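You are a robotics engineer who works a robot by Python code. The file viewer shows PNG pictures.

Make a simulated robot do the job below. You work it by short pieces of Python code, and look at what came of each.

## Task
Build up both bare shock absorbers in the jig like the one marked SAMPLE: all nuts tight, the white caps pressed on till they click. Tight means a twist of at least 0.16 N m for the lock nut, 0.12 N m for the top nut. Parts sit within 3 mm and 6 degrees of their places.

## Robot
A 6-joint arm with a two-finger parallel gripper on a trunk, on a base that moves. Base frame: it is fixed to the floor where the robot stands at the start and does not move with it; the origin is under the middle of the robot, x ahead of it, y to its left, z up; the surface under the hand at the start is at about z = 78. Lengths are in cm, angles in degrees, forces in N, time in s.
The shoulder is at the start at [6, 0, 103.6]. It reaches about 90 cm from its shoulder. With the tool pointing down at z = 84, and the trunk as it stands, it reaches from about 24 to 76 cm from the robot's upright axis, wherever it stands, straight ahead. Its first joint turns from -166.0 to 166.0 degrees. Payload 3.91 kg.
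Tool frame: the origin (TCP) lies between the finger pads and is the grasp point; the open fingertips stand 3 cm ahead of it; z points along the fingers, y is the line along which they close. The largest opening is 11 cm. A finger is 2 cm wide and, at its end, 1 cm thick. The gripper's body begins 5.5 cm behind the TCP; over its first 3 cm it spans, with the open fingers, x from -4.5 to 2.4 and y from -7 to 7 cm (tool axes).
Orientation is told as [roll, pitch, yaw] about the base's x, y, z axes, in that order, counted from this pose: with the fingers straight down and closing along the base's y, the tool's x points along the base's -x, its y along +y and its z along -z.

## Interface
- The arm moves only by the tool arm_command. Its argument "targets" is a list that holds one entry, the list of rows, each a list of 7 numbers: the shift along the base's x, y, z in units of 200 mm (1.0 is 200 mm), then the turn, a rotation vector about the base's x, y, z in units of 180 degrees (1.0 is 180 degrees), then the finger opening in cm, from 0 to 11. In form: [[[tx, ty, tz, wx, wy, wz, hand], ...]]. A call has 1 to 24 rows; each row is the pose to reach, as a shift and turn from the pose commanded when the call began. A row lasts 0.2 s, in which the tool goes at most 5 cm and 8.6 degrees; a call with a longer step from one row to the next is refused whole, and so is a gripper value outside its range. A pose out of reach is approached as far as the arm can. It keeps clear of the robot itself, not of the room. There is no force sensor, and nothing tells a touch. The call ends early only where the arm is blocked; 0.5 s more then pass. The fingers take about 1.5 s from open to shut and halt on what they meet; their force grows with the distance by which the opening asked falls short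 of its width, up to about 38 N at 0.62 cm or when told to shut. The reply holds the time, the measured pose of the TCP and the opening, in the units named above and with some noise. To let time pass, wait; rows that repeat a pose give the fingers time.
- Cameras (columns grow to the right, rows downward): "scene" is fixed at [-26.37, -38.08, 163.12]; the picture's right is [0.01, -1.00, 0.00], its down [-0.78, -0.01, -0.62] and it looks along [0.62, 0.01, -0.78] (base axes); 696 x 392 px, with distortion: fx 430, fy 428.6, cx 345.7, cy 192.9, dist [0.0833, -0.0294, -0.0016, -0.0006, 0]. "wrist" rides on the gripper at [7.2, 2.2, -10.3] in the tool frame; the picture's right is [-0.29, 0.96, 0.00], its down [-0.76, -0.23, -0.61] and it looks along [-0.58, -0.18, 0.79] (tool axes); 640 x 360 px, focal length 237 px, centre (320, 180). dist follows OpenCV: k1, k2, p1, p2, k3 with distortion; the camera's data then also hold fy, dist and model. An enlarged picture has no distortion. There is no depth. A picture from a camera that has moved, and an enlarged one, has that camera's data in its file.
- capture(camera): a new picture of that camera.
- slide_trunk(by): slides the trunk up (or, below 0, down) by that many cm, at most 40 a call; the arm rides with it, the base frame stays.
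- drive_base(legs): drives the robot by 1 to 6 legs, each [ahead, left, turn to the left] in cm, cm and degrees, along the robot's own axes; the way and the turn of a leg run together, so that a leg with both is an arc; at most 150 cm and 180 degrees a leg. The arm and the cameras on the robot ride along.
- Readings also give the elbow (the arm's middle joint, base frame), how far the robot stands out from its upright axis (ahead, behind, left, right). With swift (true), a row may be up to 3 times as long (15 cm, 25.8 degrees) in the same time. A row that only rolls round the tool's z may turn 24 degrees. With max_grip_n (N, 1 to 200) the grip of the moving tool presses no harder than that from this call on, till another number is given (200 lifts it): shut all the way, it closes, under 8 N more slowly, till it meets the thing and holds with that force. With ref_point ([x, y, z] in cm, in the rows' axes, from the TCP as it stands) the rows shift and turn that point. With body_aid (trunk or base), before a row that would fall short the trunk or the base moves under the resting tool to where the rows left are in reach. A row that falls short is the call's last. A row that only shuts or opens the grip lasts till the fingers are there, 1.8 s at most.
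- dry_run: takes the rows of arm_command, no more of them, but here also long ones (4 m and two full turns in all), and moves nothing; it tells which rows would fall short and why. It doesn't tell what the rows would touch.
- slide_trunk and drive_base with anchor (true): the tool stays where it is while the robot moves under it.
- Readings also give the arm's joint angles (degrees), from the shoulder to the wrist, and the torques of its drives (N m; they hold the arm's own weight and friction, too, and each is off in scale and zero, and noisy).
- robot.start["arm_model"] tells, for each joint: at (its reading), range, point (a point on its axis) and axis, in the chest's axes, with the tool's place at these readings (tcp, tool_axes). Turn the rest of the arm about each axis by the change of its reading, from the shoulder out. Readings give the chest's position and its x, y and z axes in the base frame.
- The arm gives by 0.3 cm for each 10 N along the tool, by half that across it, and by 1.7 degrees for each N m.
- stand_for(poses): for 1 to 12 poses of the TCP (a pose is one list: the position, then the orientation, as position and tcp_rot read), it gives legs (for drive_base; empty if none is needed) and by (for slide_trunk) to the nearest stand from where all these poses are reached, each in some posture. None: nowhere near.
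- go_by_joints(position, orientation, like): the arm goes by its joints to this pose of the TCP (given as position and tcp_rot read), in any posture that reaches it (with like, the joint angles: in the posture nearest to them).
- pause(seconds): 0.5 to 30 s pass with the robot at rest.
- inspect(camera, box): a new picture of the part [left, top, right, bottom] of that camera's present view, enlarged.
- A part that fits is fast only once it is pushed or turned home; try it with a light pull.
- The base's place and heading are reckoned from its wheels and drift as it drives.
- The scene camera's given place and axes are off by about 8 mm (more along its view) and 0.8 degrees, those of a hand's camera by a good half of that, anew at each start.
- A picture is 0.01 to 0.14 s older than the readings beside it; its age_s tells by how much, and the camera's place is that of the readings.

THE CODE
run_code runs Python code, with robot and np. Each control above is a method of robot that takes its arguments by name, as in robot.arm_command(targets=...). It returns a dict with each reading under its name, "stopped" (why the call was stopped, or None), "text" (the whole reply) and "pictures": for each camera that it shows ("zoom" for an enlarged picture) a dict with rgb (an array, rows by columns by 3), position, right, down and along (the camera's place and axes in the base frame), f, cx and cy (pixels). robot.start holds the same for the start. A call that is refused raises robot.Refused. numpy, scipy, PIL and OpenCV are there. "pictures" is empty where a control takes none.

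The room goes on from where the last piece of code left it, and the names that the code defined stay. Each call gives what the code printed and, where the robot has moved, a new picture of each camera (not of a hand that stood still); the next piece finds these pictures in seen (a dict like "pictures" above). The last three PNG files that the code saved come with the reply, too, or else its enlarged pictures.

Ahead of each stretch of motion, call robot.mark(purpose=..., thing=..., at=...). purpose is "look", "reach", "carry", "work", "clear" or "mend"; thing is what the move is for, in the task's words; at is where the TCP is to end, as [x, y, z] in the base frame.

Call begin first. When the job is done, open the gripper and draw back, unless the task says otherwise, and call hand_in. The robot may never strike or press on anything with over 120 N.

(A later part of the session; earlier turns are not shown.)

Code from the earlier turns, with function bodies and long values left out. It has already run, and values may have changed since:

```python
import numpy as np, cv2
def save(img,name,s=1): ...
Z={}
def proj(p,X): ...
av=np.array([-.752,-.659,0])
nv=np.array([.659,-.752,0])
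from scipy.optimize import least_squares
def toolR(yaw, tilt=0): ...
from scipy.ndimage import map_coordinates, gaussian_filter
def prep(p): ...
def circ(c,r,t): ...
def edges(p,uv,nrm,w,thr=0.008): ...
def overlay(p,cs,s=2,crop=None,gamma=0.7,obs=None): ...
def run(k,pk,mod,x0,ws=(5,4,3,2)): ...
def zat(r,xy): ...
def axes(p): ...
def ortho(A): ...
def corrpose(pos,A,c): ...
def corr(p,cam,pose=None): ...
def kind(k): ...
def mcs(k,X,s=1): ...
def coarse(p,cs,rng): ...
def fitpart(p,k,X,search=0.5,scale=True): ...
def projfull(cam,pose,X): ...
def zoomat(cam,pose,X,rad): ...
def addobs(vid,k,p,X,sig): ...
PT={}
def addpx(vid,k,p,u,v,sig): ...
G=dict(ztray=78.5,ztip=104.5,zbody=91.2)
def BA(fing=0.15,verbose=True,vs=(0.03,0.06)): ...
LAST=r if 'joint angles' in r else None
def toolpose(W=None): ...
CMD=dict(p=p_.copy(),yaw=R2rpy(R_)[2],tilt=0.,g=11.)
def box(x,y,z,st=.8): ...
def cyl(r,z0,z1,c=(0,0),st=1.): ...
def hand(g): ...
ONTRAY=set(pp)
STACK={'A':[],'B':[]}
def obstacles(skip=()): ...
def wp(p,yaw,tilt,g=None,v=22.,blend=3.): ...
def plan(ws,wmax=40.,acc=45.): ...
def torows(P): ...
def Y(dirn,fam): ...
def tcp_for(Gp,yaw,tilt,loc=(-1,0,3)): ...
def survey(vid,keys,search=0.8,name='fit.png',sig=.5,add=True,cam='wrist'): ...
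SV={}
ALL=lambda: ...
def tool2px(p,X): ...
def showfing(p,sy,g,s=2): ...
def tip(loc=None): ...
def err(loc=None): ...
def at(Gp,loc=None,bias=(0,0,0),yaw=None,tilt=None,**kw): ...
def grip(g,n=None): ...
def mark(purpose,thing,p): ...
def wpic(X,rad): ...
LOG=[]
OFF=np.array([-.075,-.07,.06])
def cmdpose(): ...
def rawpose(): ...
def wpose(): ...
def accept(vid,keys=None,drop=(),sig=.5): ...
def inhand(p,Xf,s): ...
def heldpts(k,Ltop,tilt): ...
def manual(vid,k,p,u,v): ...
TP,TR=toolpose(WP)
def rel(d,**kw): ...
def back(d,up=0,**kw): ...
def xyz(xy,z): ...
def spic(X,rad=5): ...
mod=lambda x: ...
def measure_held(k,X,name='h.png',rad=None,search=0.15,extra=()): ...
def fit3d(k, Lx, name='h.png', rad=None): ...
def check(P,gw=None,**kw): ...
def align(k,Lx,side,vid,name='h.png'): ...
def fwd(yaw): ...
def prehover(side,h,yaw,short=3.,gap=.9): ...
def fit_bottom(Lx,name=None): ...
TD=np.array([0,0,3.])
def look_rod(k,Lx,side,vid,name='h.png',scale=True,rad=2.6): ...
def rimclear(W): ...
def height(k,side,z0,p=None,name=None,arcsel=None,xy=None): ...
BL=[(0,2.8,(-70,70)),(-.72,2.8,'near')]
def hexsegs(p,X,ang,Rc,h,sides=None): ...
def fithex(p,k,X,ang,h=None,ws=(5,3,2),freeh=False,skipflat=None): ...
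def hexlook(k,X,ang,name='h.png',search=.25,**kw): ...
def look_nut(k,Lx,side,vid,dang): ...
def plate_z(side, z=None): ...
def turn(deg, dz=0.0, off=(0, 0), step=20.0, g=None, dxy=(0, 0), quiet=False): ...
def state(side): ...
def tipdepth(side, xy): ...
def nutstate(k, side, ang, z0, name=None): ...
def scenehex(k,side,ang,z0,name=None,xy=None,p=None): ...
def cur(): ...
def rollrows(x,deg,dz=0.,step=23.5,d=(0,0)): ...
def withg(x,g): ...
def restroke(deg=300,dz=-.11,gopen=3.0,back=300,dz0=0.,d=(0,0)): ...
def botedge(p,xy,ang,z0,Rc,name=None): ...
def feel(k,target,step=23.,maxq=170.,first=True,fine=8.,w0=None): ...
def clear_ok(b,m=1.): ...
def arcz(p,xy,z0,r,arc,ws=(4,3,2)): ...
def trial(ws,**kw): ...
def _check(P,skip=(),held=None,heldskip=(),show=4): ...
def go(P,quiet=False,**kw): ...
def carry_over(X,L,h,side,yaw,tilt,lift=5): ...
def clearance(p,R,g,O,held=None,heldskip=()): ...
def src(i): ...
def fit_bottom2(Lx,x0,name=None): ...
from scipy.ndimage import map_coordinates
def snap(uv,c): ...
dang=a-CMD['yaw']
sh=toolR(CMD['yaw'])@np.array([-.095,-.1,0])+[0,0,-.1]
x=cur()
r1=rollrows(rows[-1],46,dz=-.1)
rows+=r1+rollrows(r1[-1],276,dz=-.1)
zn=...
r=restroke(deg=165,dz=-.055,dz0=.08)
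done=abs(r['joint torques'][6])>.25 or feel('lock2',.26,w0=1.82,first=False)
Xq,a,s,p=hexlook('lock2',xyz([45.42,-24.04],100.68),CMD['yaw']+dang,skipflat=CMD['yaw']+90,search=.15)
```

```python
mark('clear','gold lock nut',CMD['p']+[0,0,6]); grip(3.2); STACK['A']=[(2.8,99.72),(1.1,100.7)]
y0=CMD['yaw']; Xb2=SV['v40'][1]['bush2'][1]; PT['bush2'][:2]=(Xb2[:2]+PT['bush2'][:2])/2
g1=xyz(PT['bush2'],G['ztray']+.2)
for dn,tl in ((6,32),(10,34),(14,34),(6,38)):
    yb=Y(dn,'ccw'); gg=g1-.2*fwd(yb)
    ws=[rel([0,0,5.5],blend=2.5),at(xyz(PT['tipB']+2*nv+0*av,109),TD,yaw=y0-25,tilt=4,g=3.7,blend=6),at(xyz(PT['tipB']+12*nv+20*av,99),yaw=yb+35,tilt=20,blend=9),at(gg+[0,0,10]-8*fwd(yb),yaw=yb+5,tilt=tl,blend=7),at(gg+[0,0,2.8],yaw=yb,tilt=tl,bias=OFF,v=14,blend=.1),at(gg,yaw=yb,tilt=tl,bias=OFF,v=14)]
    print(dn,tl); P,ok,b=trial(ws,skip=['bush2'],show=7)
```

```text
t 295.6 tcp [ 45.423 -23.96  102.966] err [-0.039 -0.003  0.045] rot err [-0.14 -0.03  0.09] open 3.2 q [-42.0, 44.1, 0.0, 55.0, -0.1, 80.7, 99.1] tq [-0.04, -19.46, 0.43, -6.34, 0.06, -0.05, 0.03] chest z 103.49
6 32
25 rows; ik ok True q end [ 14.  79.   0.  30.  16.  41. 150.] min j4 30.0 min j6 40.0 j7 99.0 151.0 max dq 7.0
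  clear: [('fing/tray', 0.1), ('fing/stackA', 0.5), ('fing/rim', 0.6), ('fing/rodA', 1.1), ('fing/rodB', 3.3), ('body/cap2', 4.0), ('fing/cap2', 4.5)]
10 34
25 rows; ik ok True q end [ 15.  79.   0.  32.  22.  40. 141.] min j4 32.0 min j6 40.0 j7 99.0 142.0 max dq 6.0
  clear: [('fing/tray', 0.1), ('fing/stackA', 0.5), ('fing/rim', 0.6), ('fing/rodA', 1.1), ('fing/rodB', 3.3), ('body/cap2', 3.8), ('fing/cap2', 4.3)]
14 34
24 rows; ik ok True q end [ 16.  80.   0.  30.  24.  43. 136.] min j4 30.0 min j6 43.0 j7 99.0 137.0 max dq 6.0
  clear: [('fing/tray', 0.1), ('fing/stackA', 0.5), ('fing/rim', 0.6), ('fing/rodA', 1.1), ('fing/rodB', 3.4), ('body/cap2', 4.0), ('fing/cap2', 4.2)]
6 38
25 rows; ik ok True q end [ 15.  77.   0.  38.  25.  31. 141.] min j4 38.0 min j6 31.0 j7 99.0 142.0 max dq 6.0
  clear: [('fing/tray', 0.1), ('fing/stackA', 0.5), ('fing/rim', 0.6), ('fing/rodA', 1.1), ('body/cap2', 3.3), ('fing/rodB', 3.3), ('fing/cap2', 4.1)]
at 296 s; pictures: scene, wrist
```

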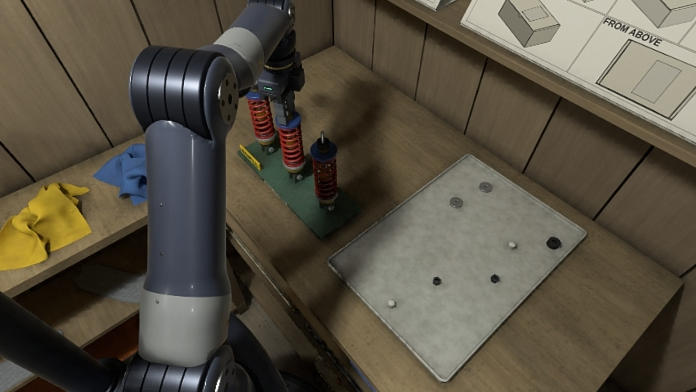

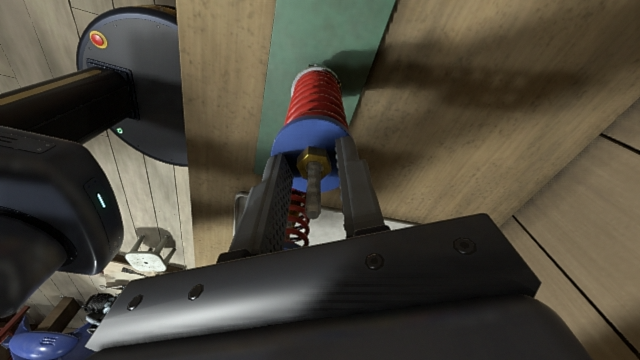

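```python
tl=34; yb=Y(10,'ccw'); gg=g1-.2*fwd(yb)
ws=[rel([0,0,6.5],blend=2.5),at(xyz(PT['tipB']+2*nv+0*av,109),TD,yaw=y0-25,tilt=4,g=3.7,blend=6),at(xyz(PT['tipB']+12*nv+20*av,99),yaw=yb+35,tilt=20,blend=9),at(gg+[0,0,10]-8*fwd(yb),yaw=yb+5,tilt=tl,blend=7),at(gg+[0,0,2.8],yaw=yb,tilt=tl,bias=OFF,v=14)]
P,ok,b=trial(ws,show=5)
if ok and clear_ok(b,.45):
    mark('reach','black bush',tcp_for(gg,yb,tl)); go(P)
    survey('v48',['bush2'],search=.35,name=None); Xp=SV['v48'][1]['bush2'][1]
    p=wpic(Xp,4); im=overlay(p,mcs('bush',Xp),2)
    for sy in(-1,1):
        Q=np.array([xyz(Xp,78.76)-.2*fwd(yb)+toolR(yb,tl)@np.array([xx,sy*yy,0]) for xx,yy in((0,1.85),(0,2.85),(2,2.85),(2,1.85))]); cv2.polylines(im,[(proj(p,Q)*2).astype(np.int32)],True,(255,0,0),1,cv2.LINE_AA)
    save(im,'h.png')
    Z['AB1']=spic(xyz(PT['tipA'],101),5); save(overlay(Z['AB1'],[],2),'h2.png')
```

```text
24 rows; ik ok True q end [ 15.  76.   0.  32.  21.  42. 143.] min j4 32.0 min j6 40.0 j7 99.0 143.0 max dq 6.0
  clear: [('fing/stackA', 0.5), ('fing/rodA', 1.1), ('fing/bush2', 1.7), ('fing/rim', 2.3), ('fing/tray', 2.9)]
t 301.5 tcp [ 26.91  -83.205  84.619] err [-0.02  -0.042  0.076] rot err [0.05 0.12 0.13] open 3.72 q [15.2, 76.0, 0.0, 32.5, 20.9, 42.2, 142.6] tq [-0.58, -25.04, 0.37, -6.56, 0.24, -0.55, 0.01] chest z 103.5
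  bush2 [ 0.027 -0.088  0.   ] 0.992 0.23
at 302 s; pictures: scene, wrist, h.png, h2.png
```

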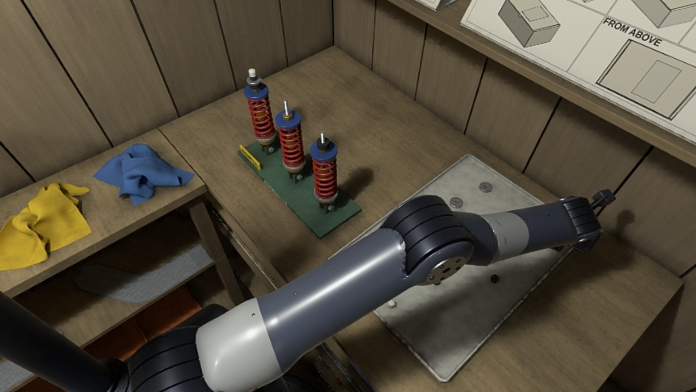

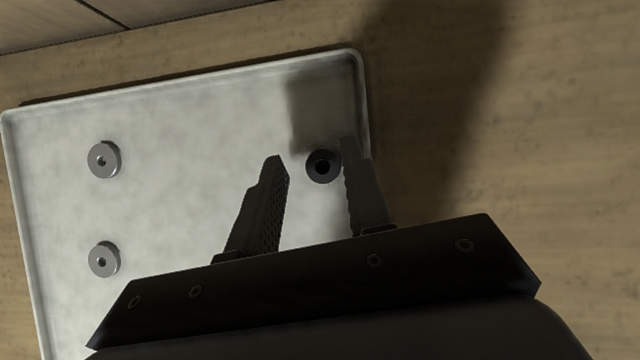

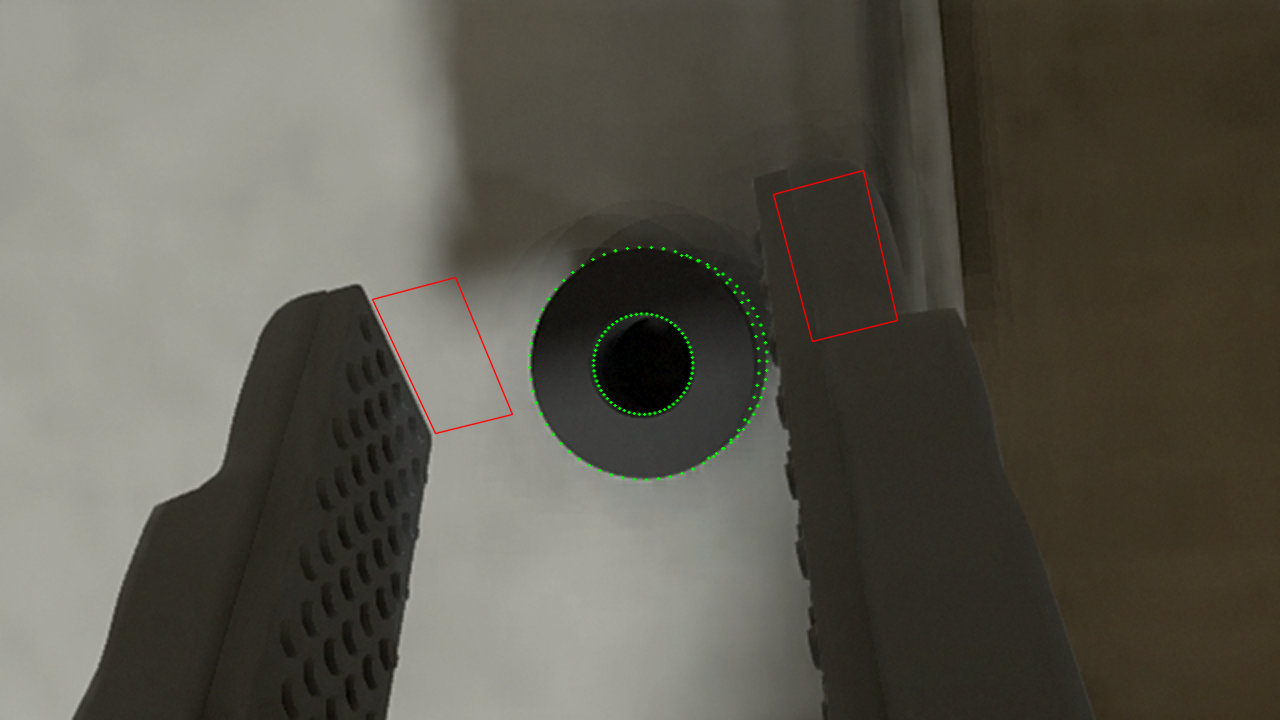

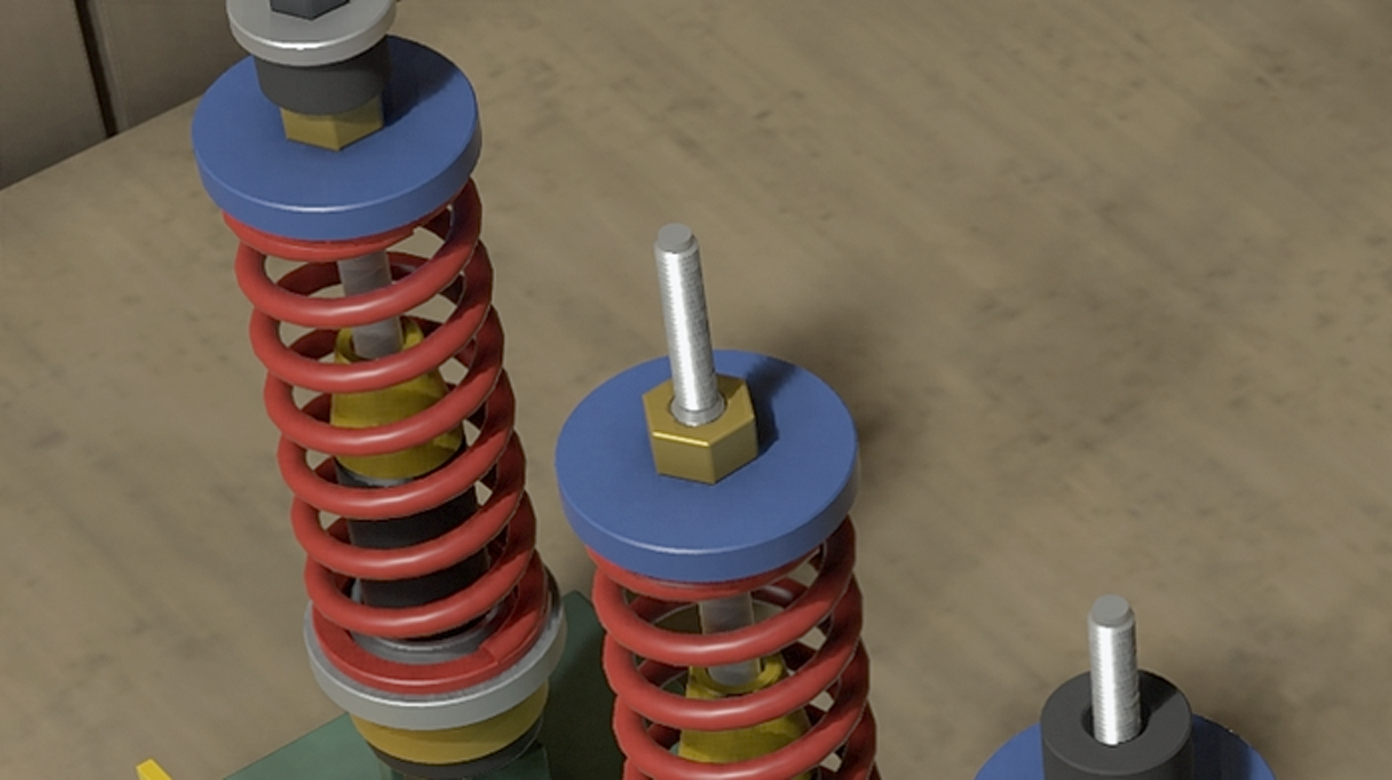

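```python
gg=xyz(Xp,G['ztray']+.25)-.15*fwd(yb)
P=plan([at(gg,bias=(err()+OFF)/2,v=6)]); P[:,5]=3.35
go(P,quiet=True); print('corner',tip()-gg,LAST['joint torques'],LAST['opening'])
grip(0,15)
L,X,s,p=measure_held('bush2',Xp,search=.3,name='h0.png'); print('part-corner',X-tip(),(X-tip())@fwd(yb))
yAc=Y(56,'ccw')
ph=prehover('A',1.29,yAc,short=2.2,gap=1.0)
ws=[at(X+[0,0,3],L,v=10,blend=.6),at(X+[0,0,11]-6*fwd(yb)-2*av,L,yaw=yb+3,v=18,blend=5),at(xyz(PT['tipB']+10*nv+14*av,107),L,yaw=yAc-22,v=22,blend=8),at(ph+[0,0,2.4]+9*av+1*nv,L,yaw=yAc-6,v=22,blend=5),at(ph,L,yaw=yAc,bias=OFF,v=14)]
P,ok,b=trial(ws,gw=2.5,skip=['bush2'],held=heldpts('bush2',L,tl),show=7)
trial(ws+[at(xyz(PT['tipA'],102),L,yaw=yAc)],gw=3.6,skip=['bush2','A'])
if ok and clear_ok(b,.8) and abs(LAST['opening']-2.5)<.2 and abs(L[1])<.1:
    mark('carry','black bush',at(xyz(PT['tipA'],102),L,yaw=yAc)['p']); go(P); ONTRAY.discard('bush2')
    Xr,Xt=look_rod('bush2',L,'A','v49',rad=2.2)
```

```text
corner [-0.028 -0.077 -0.114] [-0.66, -24.9, 0.4, -6.6, 0.34, -0.57, -0.05] 3.3
t 303.7 tcp [ 26.852 -83.386  81.805] err [-0.119 -0.087  0.019] rot err [-0.06  0.   -0.08] open 2.53 q [15.3, 78.8, 0.0, 32.0, 21.9, 39.6, 141.6] tq [-0.44, -24.67, 0.32, -6.95, 0.21, -0.42, 0.01] chest z 103.5
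bush2 held: in tool [-0.294  0.001  2.191] world [ 27.609 -84.011  79.825] scale 0.993 res 0.26
part-corner [ 0.102 -0.084  1.066] 0.13193502914331484
22 rows; ik ok True q end [-37.  22.   0.  85.  16.  42. 152.] min j4 31.0 min j6 39.0 j7 132.0 152.0 max dq 7.0
  clear: [('held/tray', 0.8), ('held/rodA', 0.9), ('fing/tray', 1.0), ('fing/rim', 1.2), ('fing/rodA', 2.1), ('held/rodB', 2.9), ('fing/rodB', 3.2)]
23 rows; ik ok True q end [-38.  28.   0.  85.  18.  35. 150.] min j4 31.0 min j6 35.0 j7 132.0 152.0 max dq 7.0
  clear: [('fing/rim', 0.7), ('fing/tray', 1.1), ('body/rodB', 2.6), ('fing/rodB', 3.0)]
t 309.2 tcp [ 42.331 -24.357 108.895] err [ 0.021 -0.035  0.041] rot err [-0.07 -0.02 -0.09] open 2.53 q [-37.1, 21.8, 0.0, 85.1, 15.6, 41.6, 152.4] tq [-0.45, -12.84, 0.42, -6.96, 0.19, -0.58, -0.02] chest z 103.59
  tipA [ 0.005 -0.081  0.   ] 0.984 0.18
held shift [-0.002 -0.005  0.   ] scale 0.993 0.24 tip [ 45.401 -24.103 104.643] tip-held [ 2.096  0.149 -2.271] by scale [ 2.122  0.186 -2.491]
at 309 s; pictures: scene, wrist, h0.png, h.png
```

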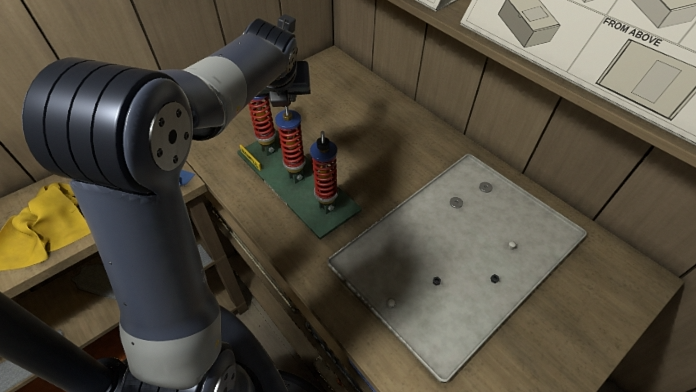

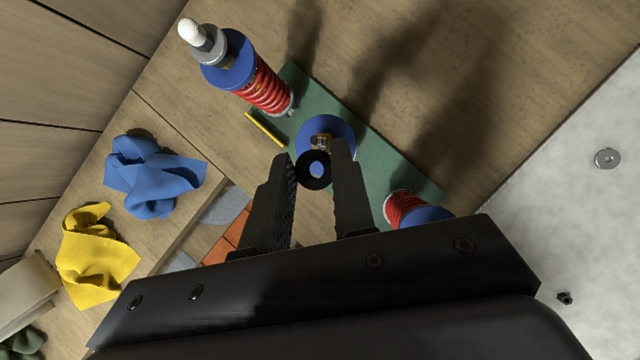

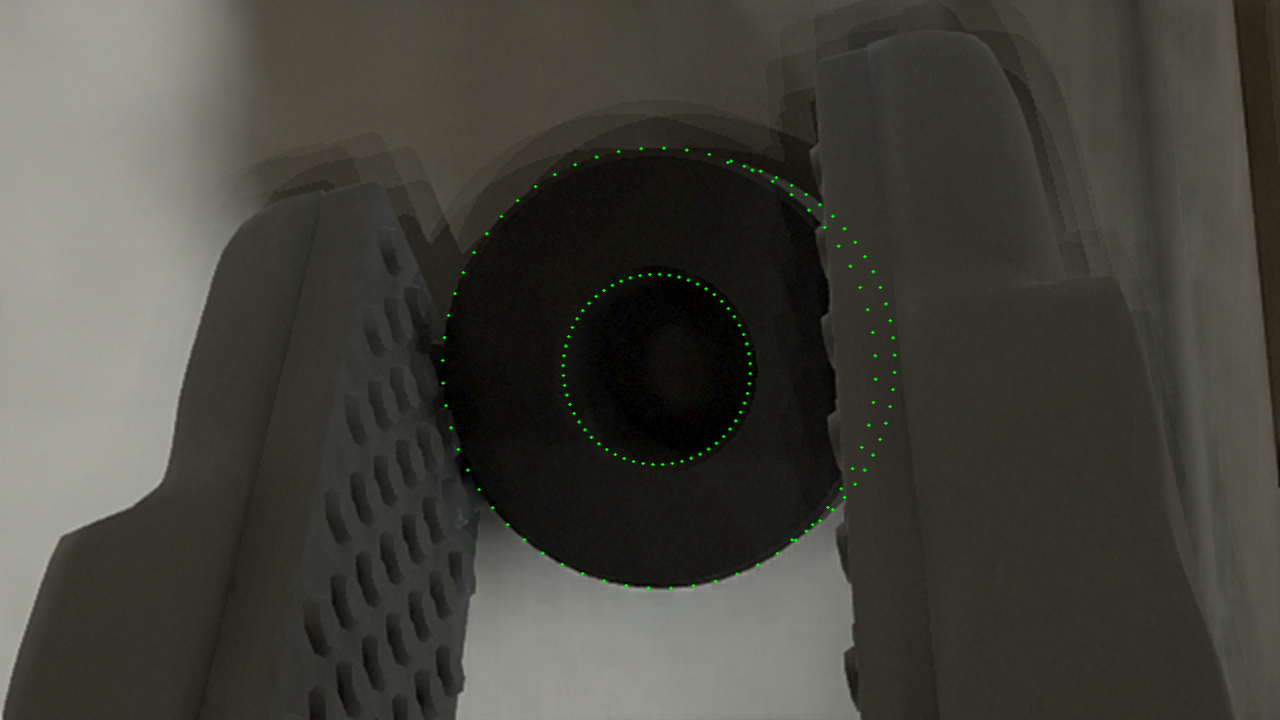

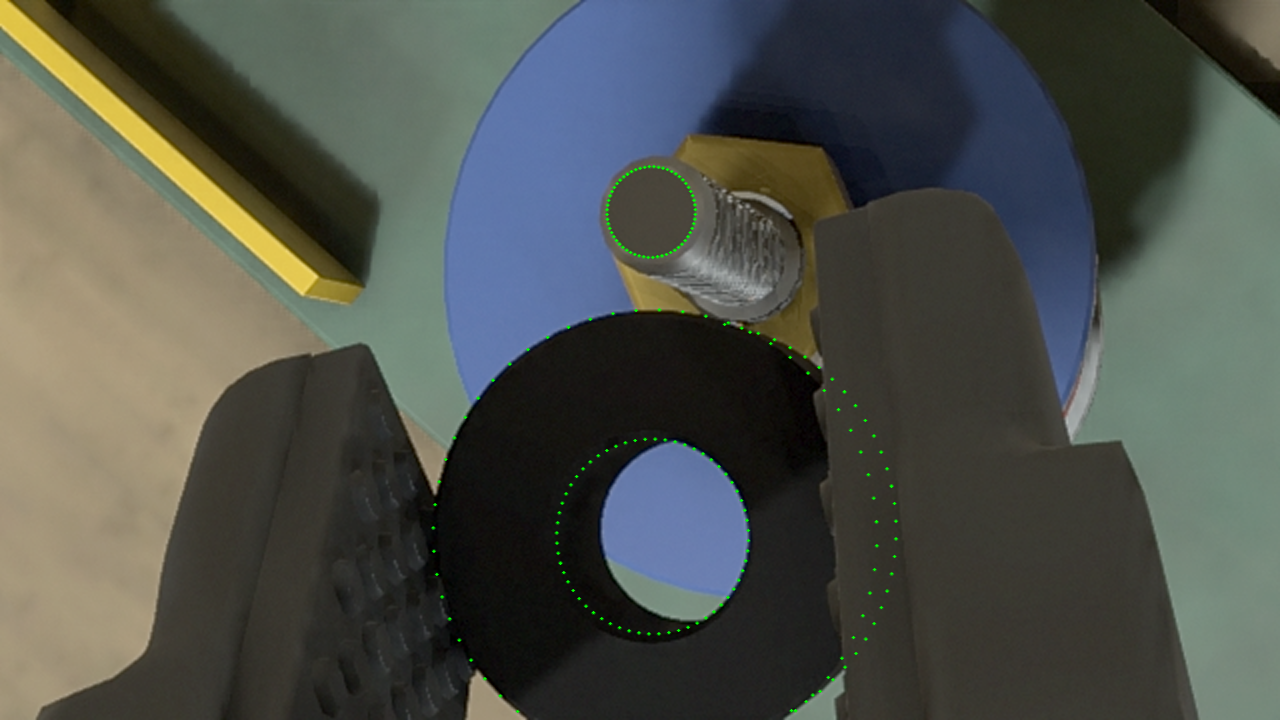

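```python
L=TR.T@(Xr-TP); d=np.array([2.12,.16])
go(plan([rel([*d,-.3],v=7,blend=.3),rel([*d,-1.5],v=3,blend=.3),rel([*d,-4.2],v=5)]))
Xr,Xt=look_rod('bush2',L,'A','v50',rad=1.8); print(Xr)
```

```text
t 311.1 tcp [ 44.466 -24.283 104.691] err [ 0.036 -0.121  0.037] rot err [-0.04 -0.01 -0.09] open 2.53 q [-37.7, 27.3, 0.0, 85.1, 17.1, 36.1, 150.8] tq [-0.2, -14.29, 0.36, -6.87, 0.24, -0.5, -0.06] chest z 103.59
  tipA [ 0.119 -0.04   0.   ] 0.988 0.22
held shift [-0.     0.004  0.   ] scale 0.995 0.23 tip [ 45.515 -24.062 104.643] tip-held [0.076 0.111 1.933] by scale [0.075 0.136 1.825]
[ 45.439 -24.173 102.71 ]
at 311 s; pictures: scene, wrist, h.png
```

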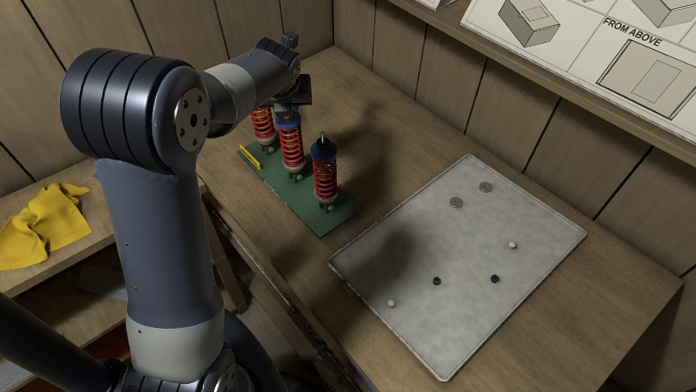

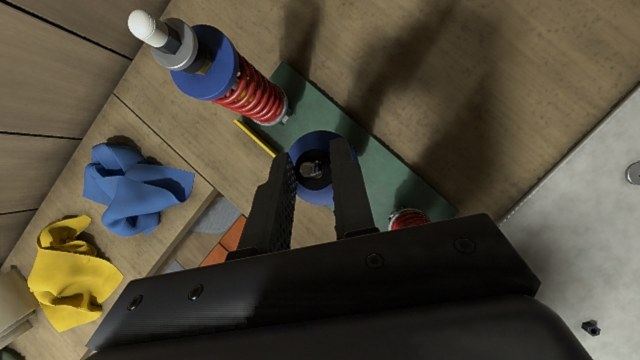

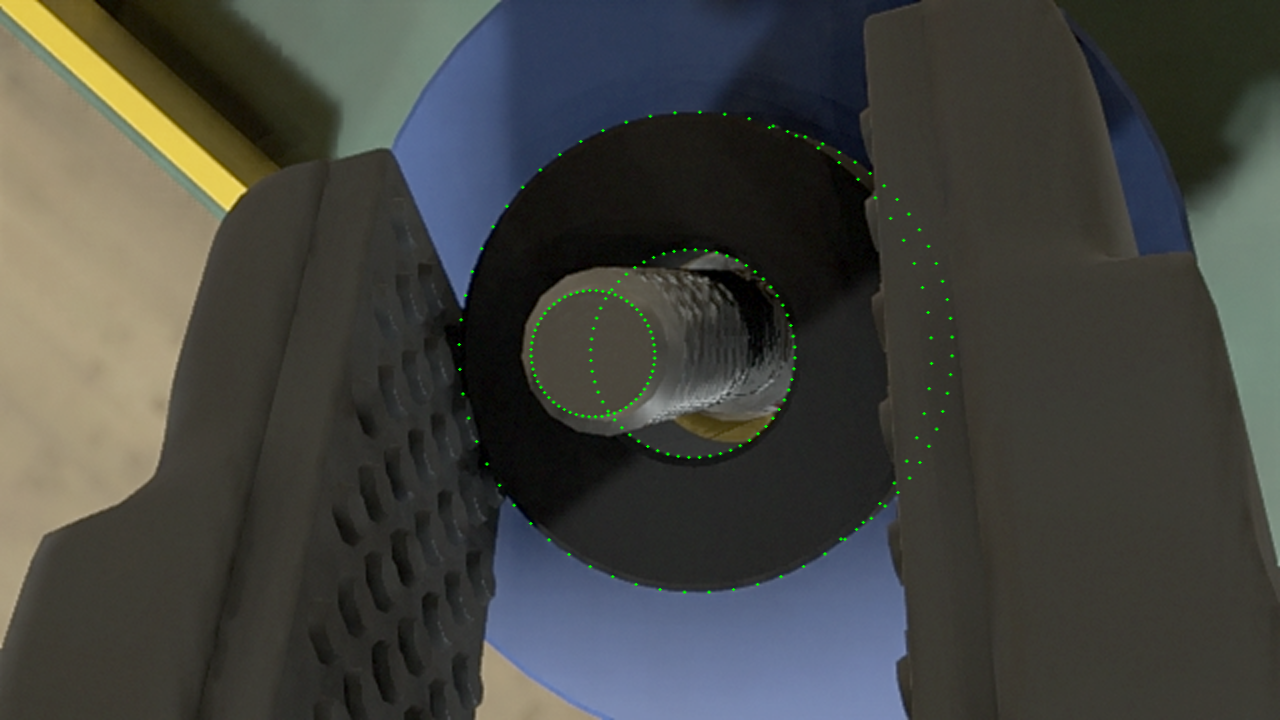

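```python
go(plan([rel([.075,.12,-.15],v=1.5,blend=.05),rel([.075,.12,-.75],v=1.5)]))
Xr,Xt=look_rod('bush2',L,'A','v51',rad=1.8); print(Xr,LOG[-1][4])
pb=spic(xyz(PT['tipA'],101),2); save(overlay(pb,[((*PT['tipA'][:2],100.7),1.3,'near'),((*PT['tipA'][:2],102.05),1.3,'full')],3,gamma=.55)[100:1000,500:1600],'h3.png')
```

```text
t 312.2 tcp [ 44.433 -24.131 104.005] err [-0.073 -0.089  0.101] rot err [-0.07 -0.09 -0.05] open 2.53 q [-37.9, 27.8, 0.0, 85.6, 17.5, 35.0, 150.5] tq [0.58, -12.38, 0.35, -5.23, -0.14, -0.52, -0.04] chest z 103.59
  tipA [ 0.032 -0.082  0.   ] 0.982 0.25
held shift [0.    0.004 0.   ] scale 0.995 0.25 tip [ 45.427 -24.104 104.643] tip-held [ 0.019 -0.083  2.617] by scale [ 0.018 -0.044  2.442]
[ 45.408 -24.021 102.026] [-0.072 -0.104  0.135]
at 312 s; pictures: scene, wrist, h.png, h3.png
```

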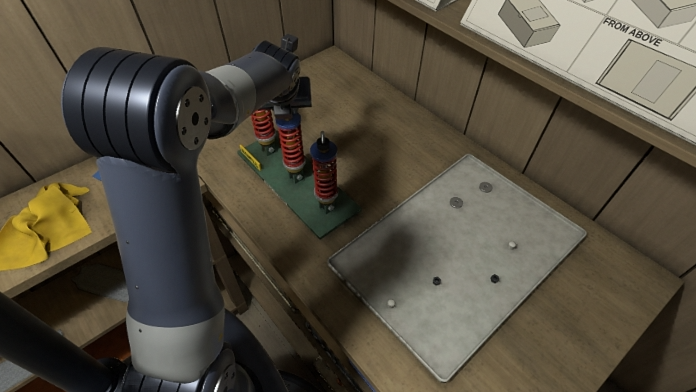

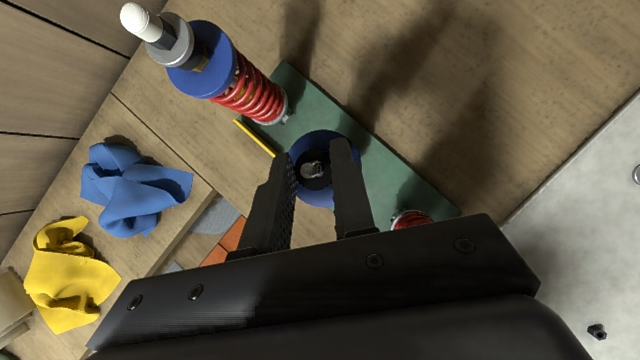

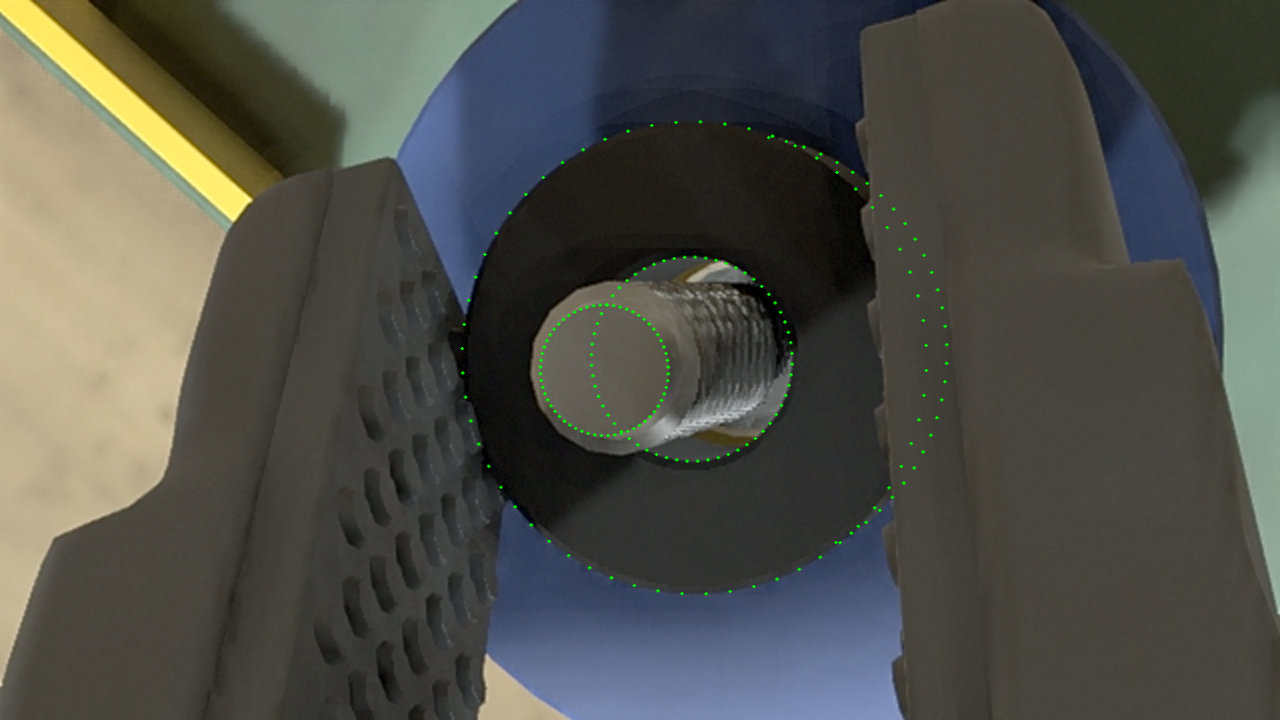

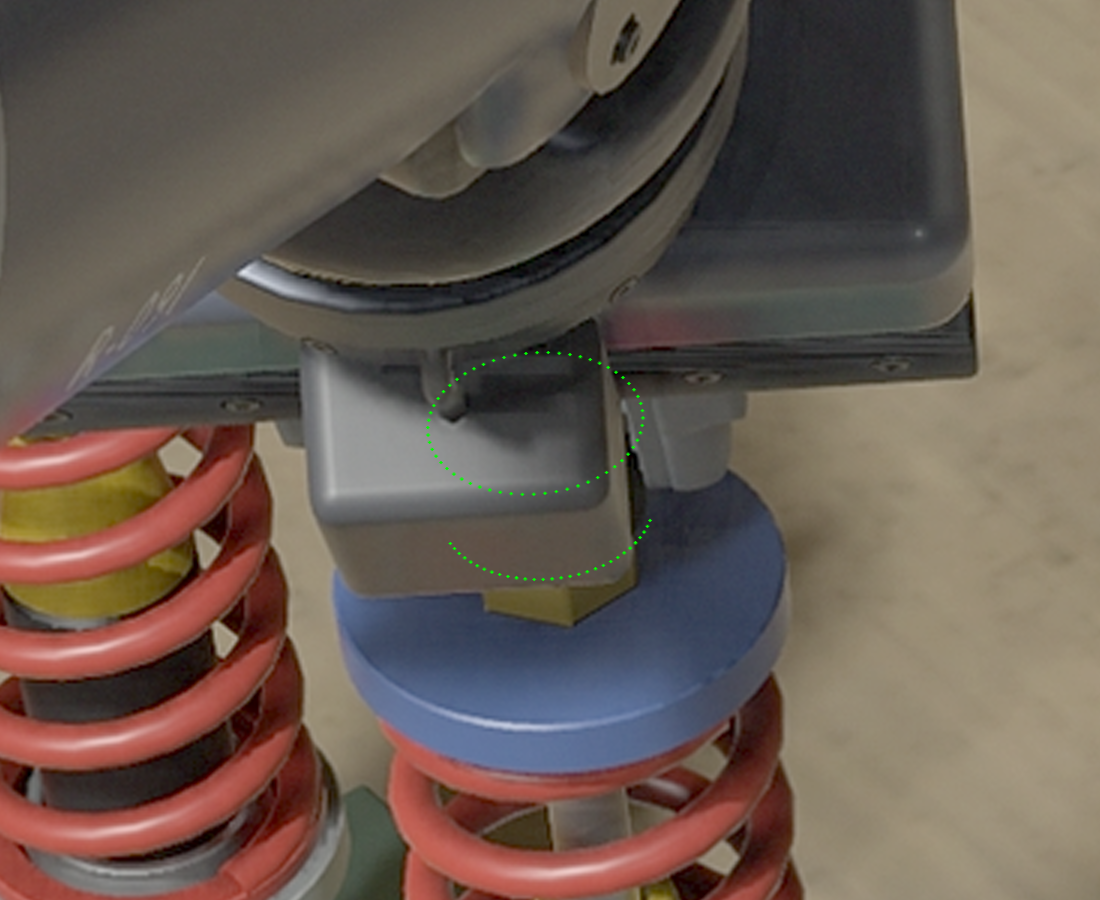

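```python
p=wpic(xyz(PT['tipA'],99.7),3.1)
C=xyz([45.42,-24.08],99.7)
for arc in [(0,360)]:
    pass
def ringfit(p,C,R,sel,ws=(8,5,3,2)):
    t=np.radians(np.arange(0,360,3.)); x=np.array(C,float)
    for w in ws:
        uv=proj(p,circ(x,R,t)); k=sel(uv)&(uv[:,1]>6)&(uv[:,1]<p['rgb'].shape[0]-6); tt=t[k]; uv=uv[k]; tg=proj(p,circ(x,R,tt+1e-3))-uv; n=np.stack([tg[:,1],-tg[:,0]],1); n/=np.linalg.norm(n,axis=1)[:,None]
        e,ok,_=edges(p,uv,n,w,thr=.004); s=least_squares(lambda x:((proj(p,circ(x,R,tt))-e)*n).sum(1)[ok],x,loss='cauchy',f_scale=.6); x=s.x
    return x,np.median(np.abs(s.fun)),e[ok]
f=p['rgb'].astype(float); bl=gaussian_filter((f[...,2]-f[...,0])/(f.sum(2)+30),1.); c=proj(p,C)
def sel(uv):
    q=c+(uv-c)*.93; return map_coordinates(bl,[q[:,1],q[:,0]],order=1)>.1
x,res,e=ringfit(p,C,2.81*.993,sel); print(x,res,'bush top over plate',Xr[2]-x[2])
im=overlay(p,[(x,2.79,'full')],2)
for q in e: cv2.circle(im,tuple(int(v) for v in q*2),2,(255,0,0),-1)
save(im,'h.png')
```

```text
[ 45.397 -24.154  99.612] 0.1911832731324973 bush top over plate 2.4139010859429106
at 312 s; pictures: h.png
```

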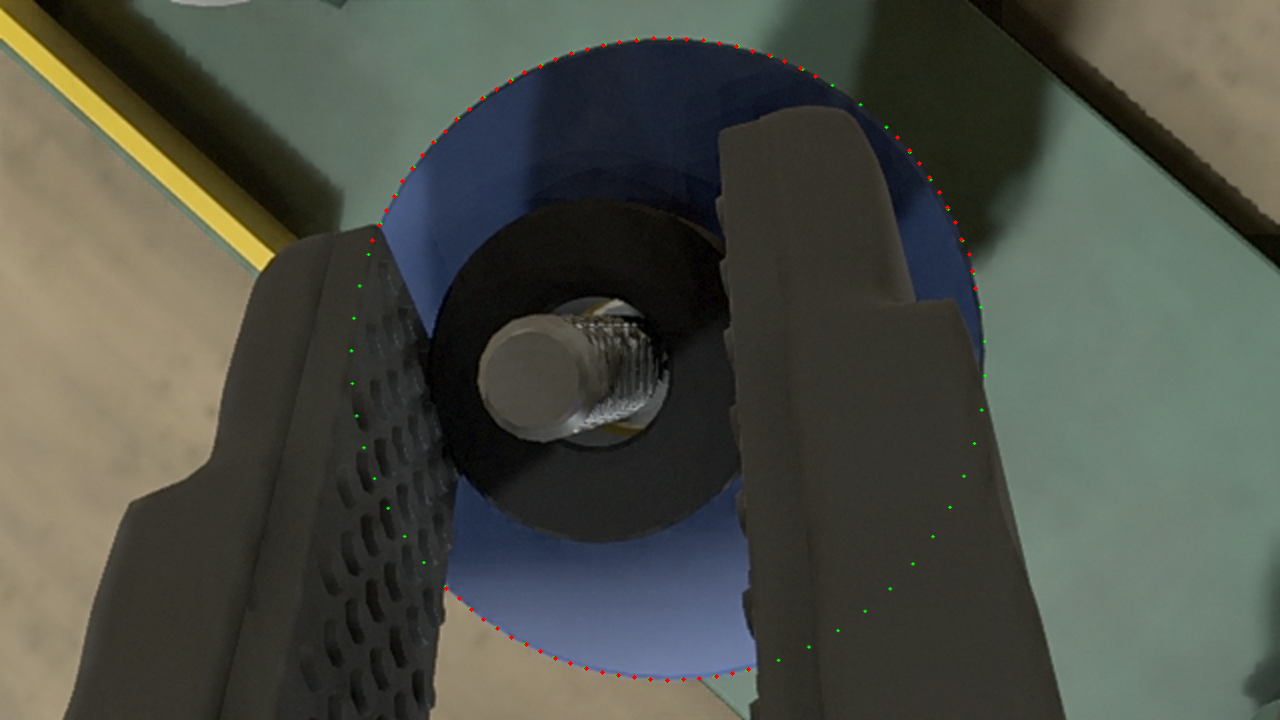

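```python
go(plan([rel([.02,-.09,-.03],v=.6)]))
Xr,Xt=look_rod('bush2',L,'A','v52',rad=1.8); print(Xr,LOG[-1][4])
def platefit(side,z=99.65,xy=None):
    global c,bl
    C=xyz(PT['tip'+side][:2] if xy is None else xy,z); p=wpic(C,3.1); f=p['rgb'].astype(float); bl=gaussian_filter((f[...,2]-f[...,0])/(f.sum(2)+30),1.); c=proj(p,C)
    x,res,e=ringfit(p,C,2.81*.993,sel); print('plate',x,round(res,2)); return x
x=platefit('A',xy=[45.4,-24.15]); print('bush top over plate',Xr[2]-x[2])
```

```text
t 312.7 tcp [ 44.44  -24.175 103.987] err [-0.086 -0.043  0.113] rot err [-0.04 -0.11 -0.06] open 2.53 q [-37.9, 27.8, 0.0, 85.6, 17.6, 35.0, 150.3] tq [0.22, -12.89, 0.4, -5.31, -0.15, -0.34, -0.04] chest z 103.59
  tipA [ 0.043 -0.12   0.   ] 0.982 0.25
held shift [0.    0.005 0.   ] scale 0.995 0.23 tip [ 45.439 -24.142 104.643] tip-held [ 0.022 -0.079  2.635] by scale [ 0.021 -0.04   2.459]
[ 45.417 -24.064 102.008] [-0.094 -0.021  0.157]
plate [ 45.405 -24.19   99.585] 0.16
bush top over plate 2.422837436641913
at 313 s; pictures: scene, wrist, h.png
```

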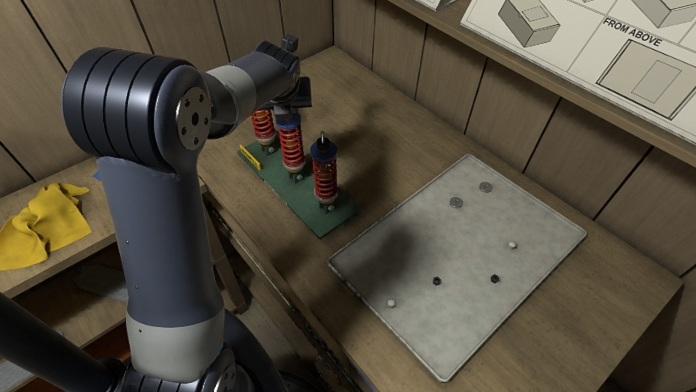

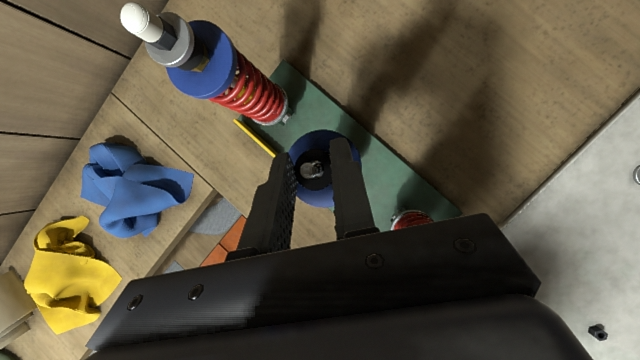

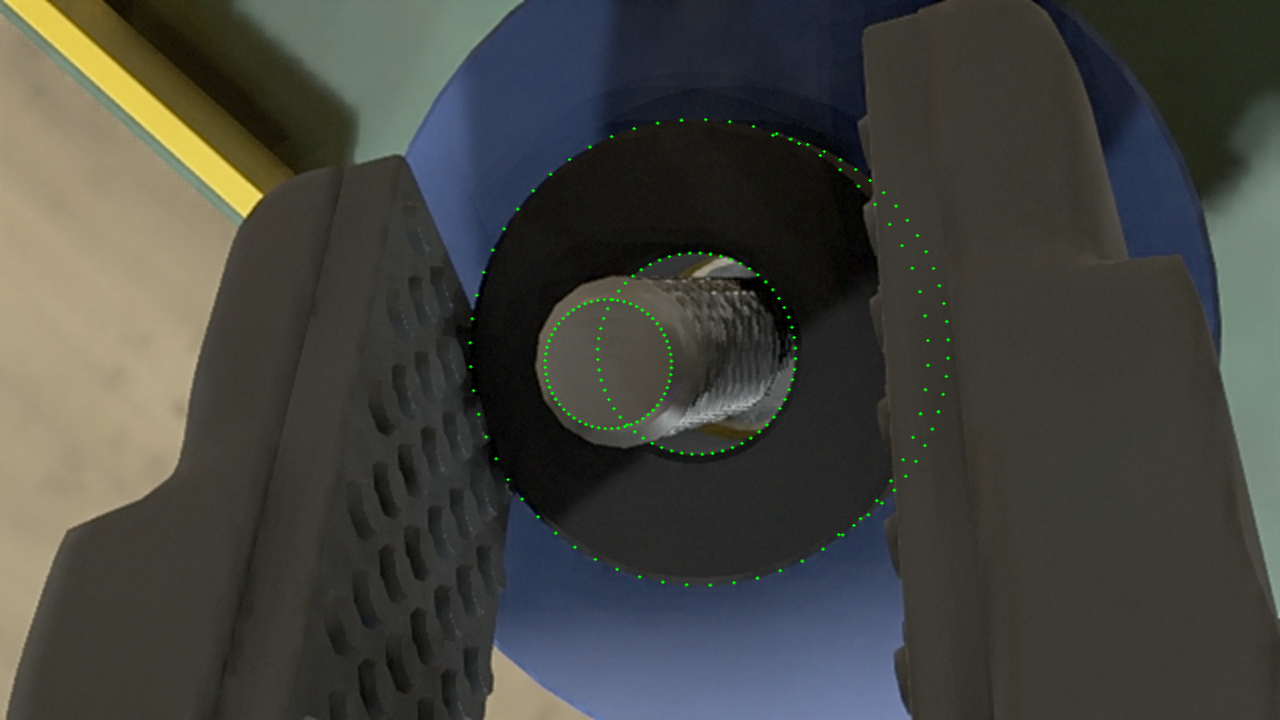

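```python
c0=CMD['p']+toolR(CMD['yaw'],CMD['tilt'])@L
P=plan([at(c0+[.01,-.075,0],L,yaw=CMD['yaw']+7,v=2)],wmax=12); go(P)
Xr,Xt=look_rod('bush2',L,'A','v53',rad=1.8); print(Xr,LOG[-1][4])
x=platefit('A',xy=[45.4,-24.15]); print('bush top over plate',Xr[2]-x[2])
```

```text
t 313.8 tcp [ 44.494 -24.333 103.928] err [-0.062 -0.008  0.054] rot err [-0.03 -0.02 -0.02] open 2.53 q [-35.9, 28.7, 0.0, 84.2, 24.2, 38.5, 137.6] tq [0.6, -11.76, 0.45, -4.78, -0.3, -0.17, -0.09] chest z 103.6
  tipA [ 0.063 -0.053  0.   ] 0.978 0.23
held shift [-0.001  0.005  0.   ] scale 0.995 0.29 tip [ 45.458 -24.075 104.643] tip-held [0.012 0.028 2.696] by scale [0.003 0.081 2.464]
[ 45.446 -24.103 101.947] [-0.052  0.043  0.049]
plate [ 45.419 -24.107  99.523] 0.15
bush top over plate 2.424034691633537
at 314 s; pictures: scene, wrist, h.png
```

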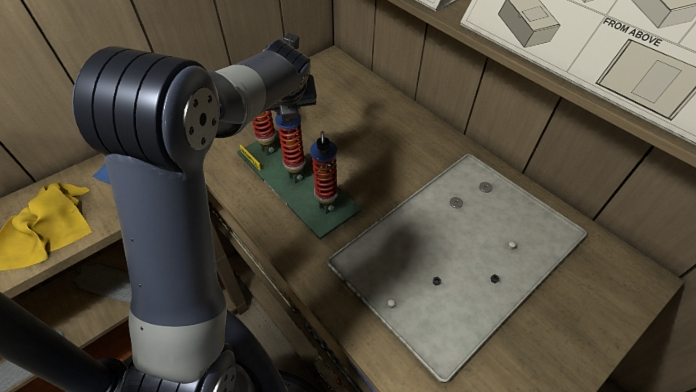

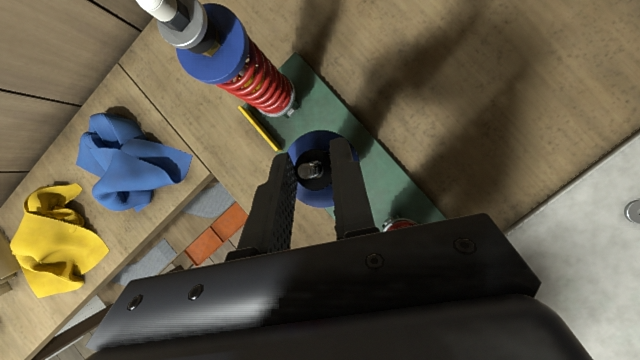

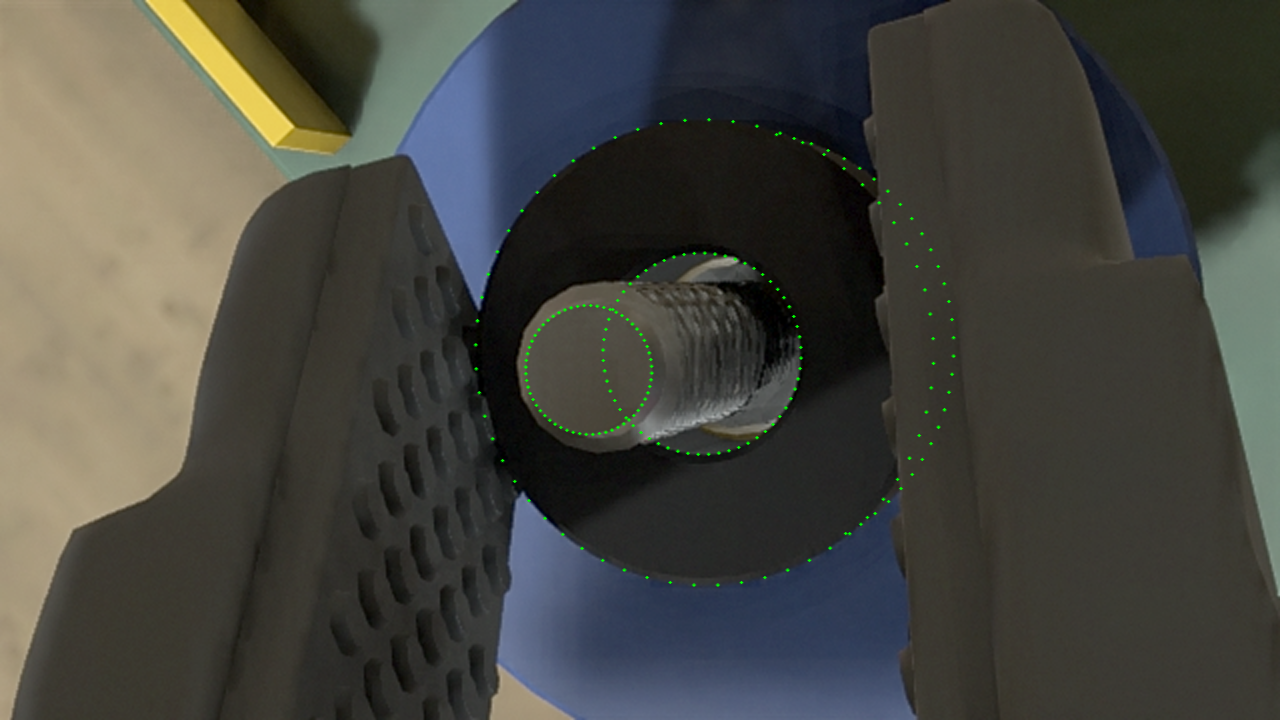

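```python
mark('clear','black bush',back(4,4)['p']); grip(3.8); STACK['A']=[(2.8,99.72),(1.3,102.1)]
y0=CMD['yaw']; tl=28; yw=Y(19,'ccw'); g1=xyz(SV['v40'][1]['washer1'][1],G['ztray']+.06)-.1*fwd(yw)
ws=[back(1.5,5.5,blend=2.5),at(xyz(PT['tipB']+3*nv+0*av,109),yaw=y0-12,tilt=32,g=4.3,blend=6),at(xyz(PT['tipB']+14*nv+9*av,101),yaw=yw+14,tilt=30,blend=9),at(g1+[0,0,9]-5*fwd(yw),yaw=yw+2,tilt=tl,blend=6),at(g1+[0,0,2.0],yaw=yw,tilt=tl,bias=OFF,v=14)]
P,ok,b=trial(ws,show=6); trial(ws+[at(g1,yaw=yw,tilt=tl)],skip=['washer1'])
if ok and clear_ok(b,.45):
    mark('reach','washer',tcp_for(g1,yw,tl)); go(P)
    survey('v54',['washer1'],search=.35,name=None); p,Xp,s,_=SV['v54'][1]['washer1']; save(overlay(p,mcs('washer',Xp,s),2),'h.png')
    for sd in 'AB':
        pb=spic(xyz(PT['tip'+sd],101.3),2.2); zb=height('blue',sd,99.7,p=pb,arcsel=BL); zu=height('bush',sd,102.05,p=pb,name='h'+sd+'.png'); print(sd,'bush over plate',round(zu-zb,2))
```

```text
t 314.4 tcp [ 44.468 -24.394 103.887] err [-0.089 -0.07   0.013] rot err [0.05 0.05 0.  ] open 3.82 q [-35.8, 28.9, 0.0, 84.3, 24.4, 38.4, 137.3] tq [-0.96, -15.29, 0.45, -6.61, 0.18, -0.55, 0.03] chest z 103.58
19 rows; ik ok True q end [ -1.  82.   0.  20.  10.  51. 158.] min j4 20.0 min j6 38.0 j7 137.0 158.0 max dq 8.0
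  clear: [('fing/stackA', 0.5), ('fing/rodA', 1.3), ('fing/washer1', 1.7), ('fing/tray', 2.0), ('body/rodB', 3.3), ('fing/rim', 3.6)]
20 rows; ik ok True q end [ -1.  84.   0.  20.  11.  50. 157.] min j4 20.0 min j6 38.0 j7 137.0 157.0 max dq 8.0
  clear: [('fing/tray', 0.1), ('fing/stackA', 0.5), ('fing/rodA', 1.3), ('fing/rim', 2.8)]
t 319.1 tcp [ 43.646 -71.832  83.666] err [ 0.003 -0.066 -0.008] rot err [ 0.06  0.02 -0.15] open 4.36 q [-1.5, 81.2, 0.0, 21.5, 10.5, 50.9, 158.0] tq [-0.61, -25.05, 0.33, -7.2, 0.07, -0.44, 0.01] chest z 103.46
  washer1 [ 0.075 -0.136  0.   ] 0.991 0.61
blue A z [99.61  0.04] 0.19
bush A z [102.02   0.04] 0.23
A bush over plate 2.41
blue B z [99.73  0.03] 0.17
bush B z [102.05   0.  ] 0.22
B bush over plate 2.32
at 319 s; pictures: scene, wrist, h.png, hA.png, hB.png
```

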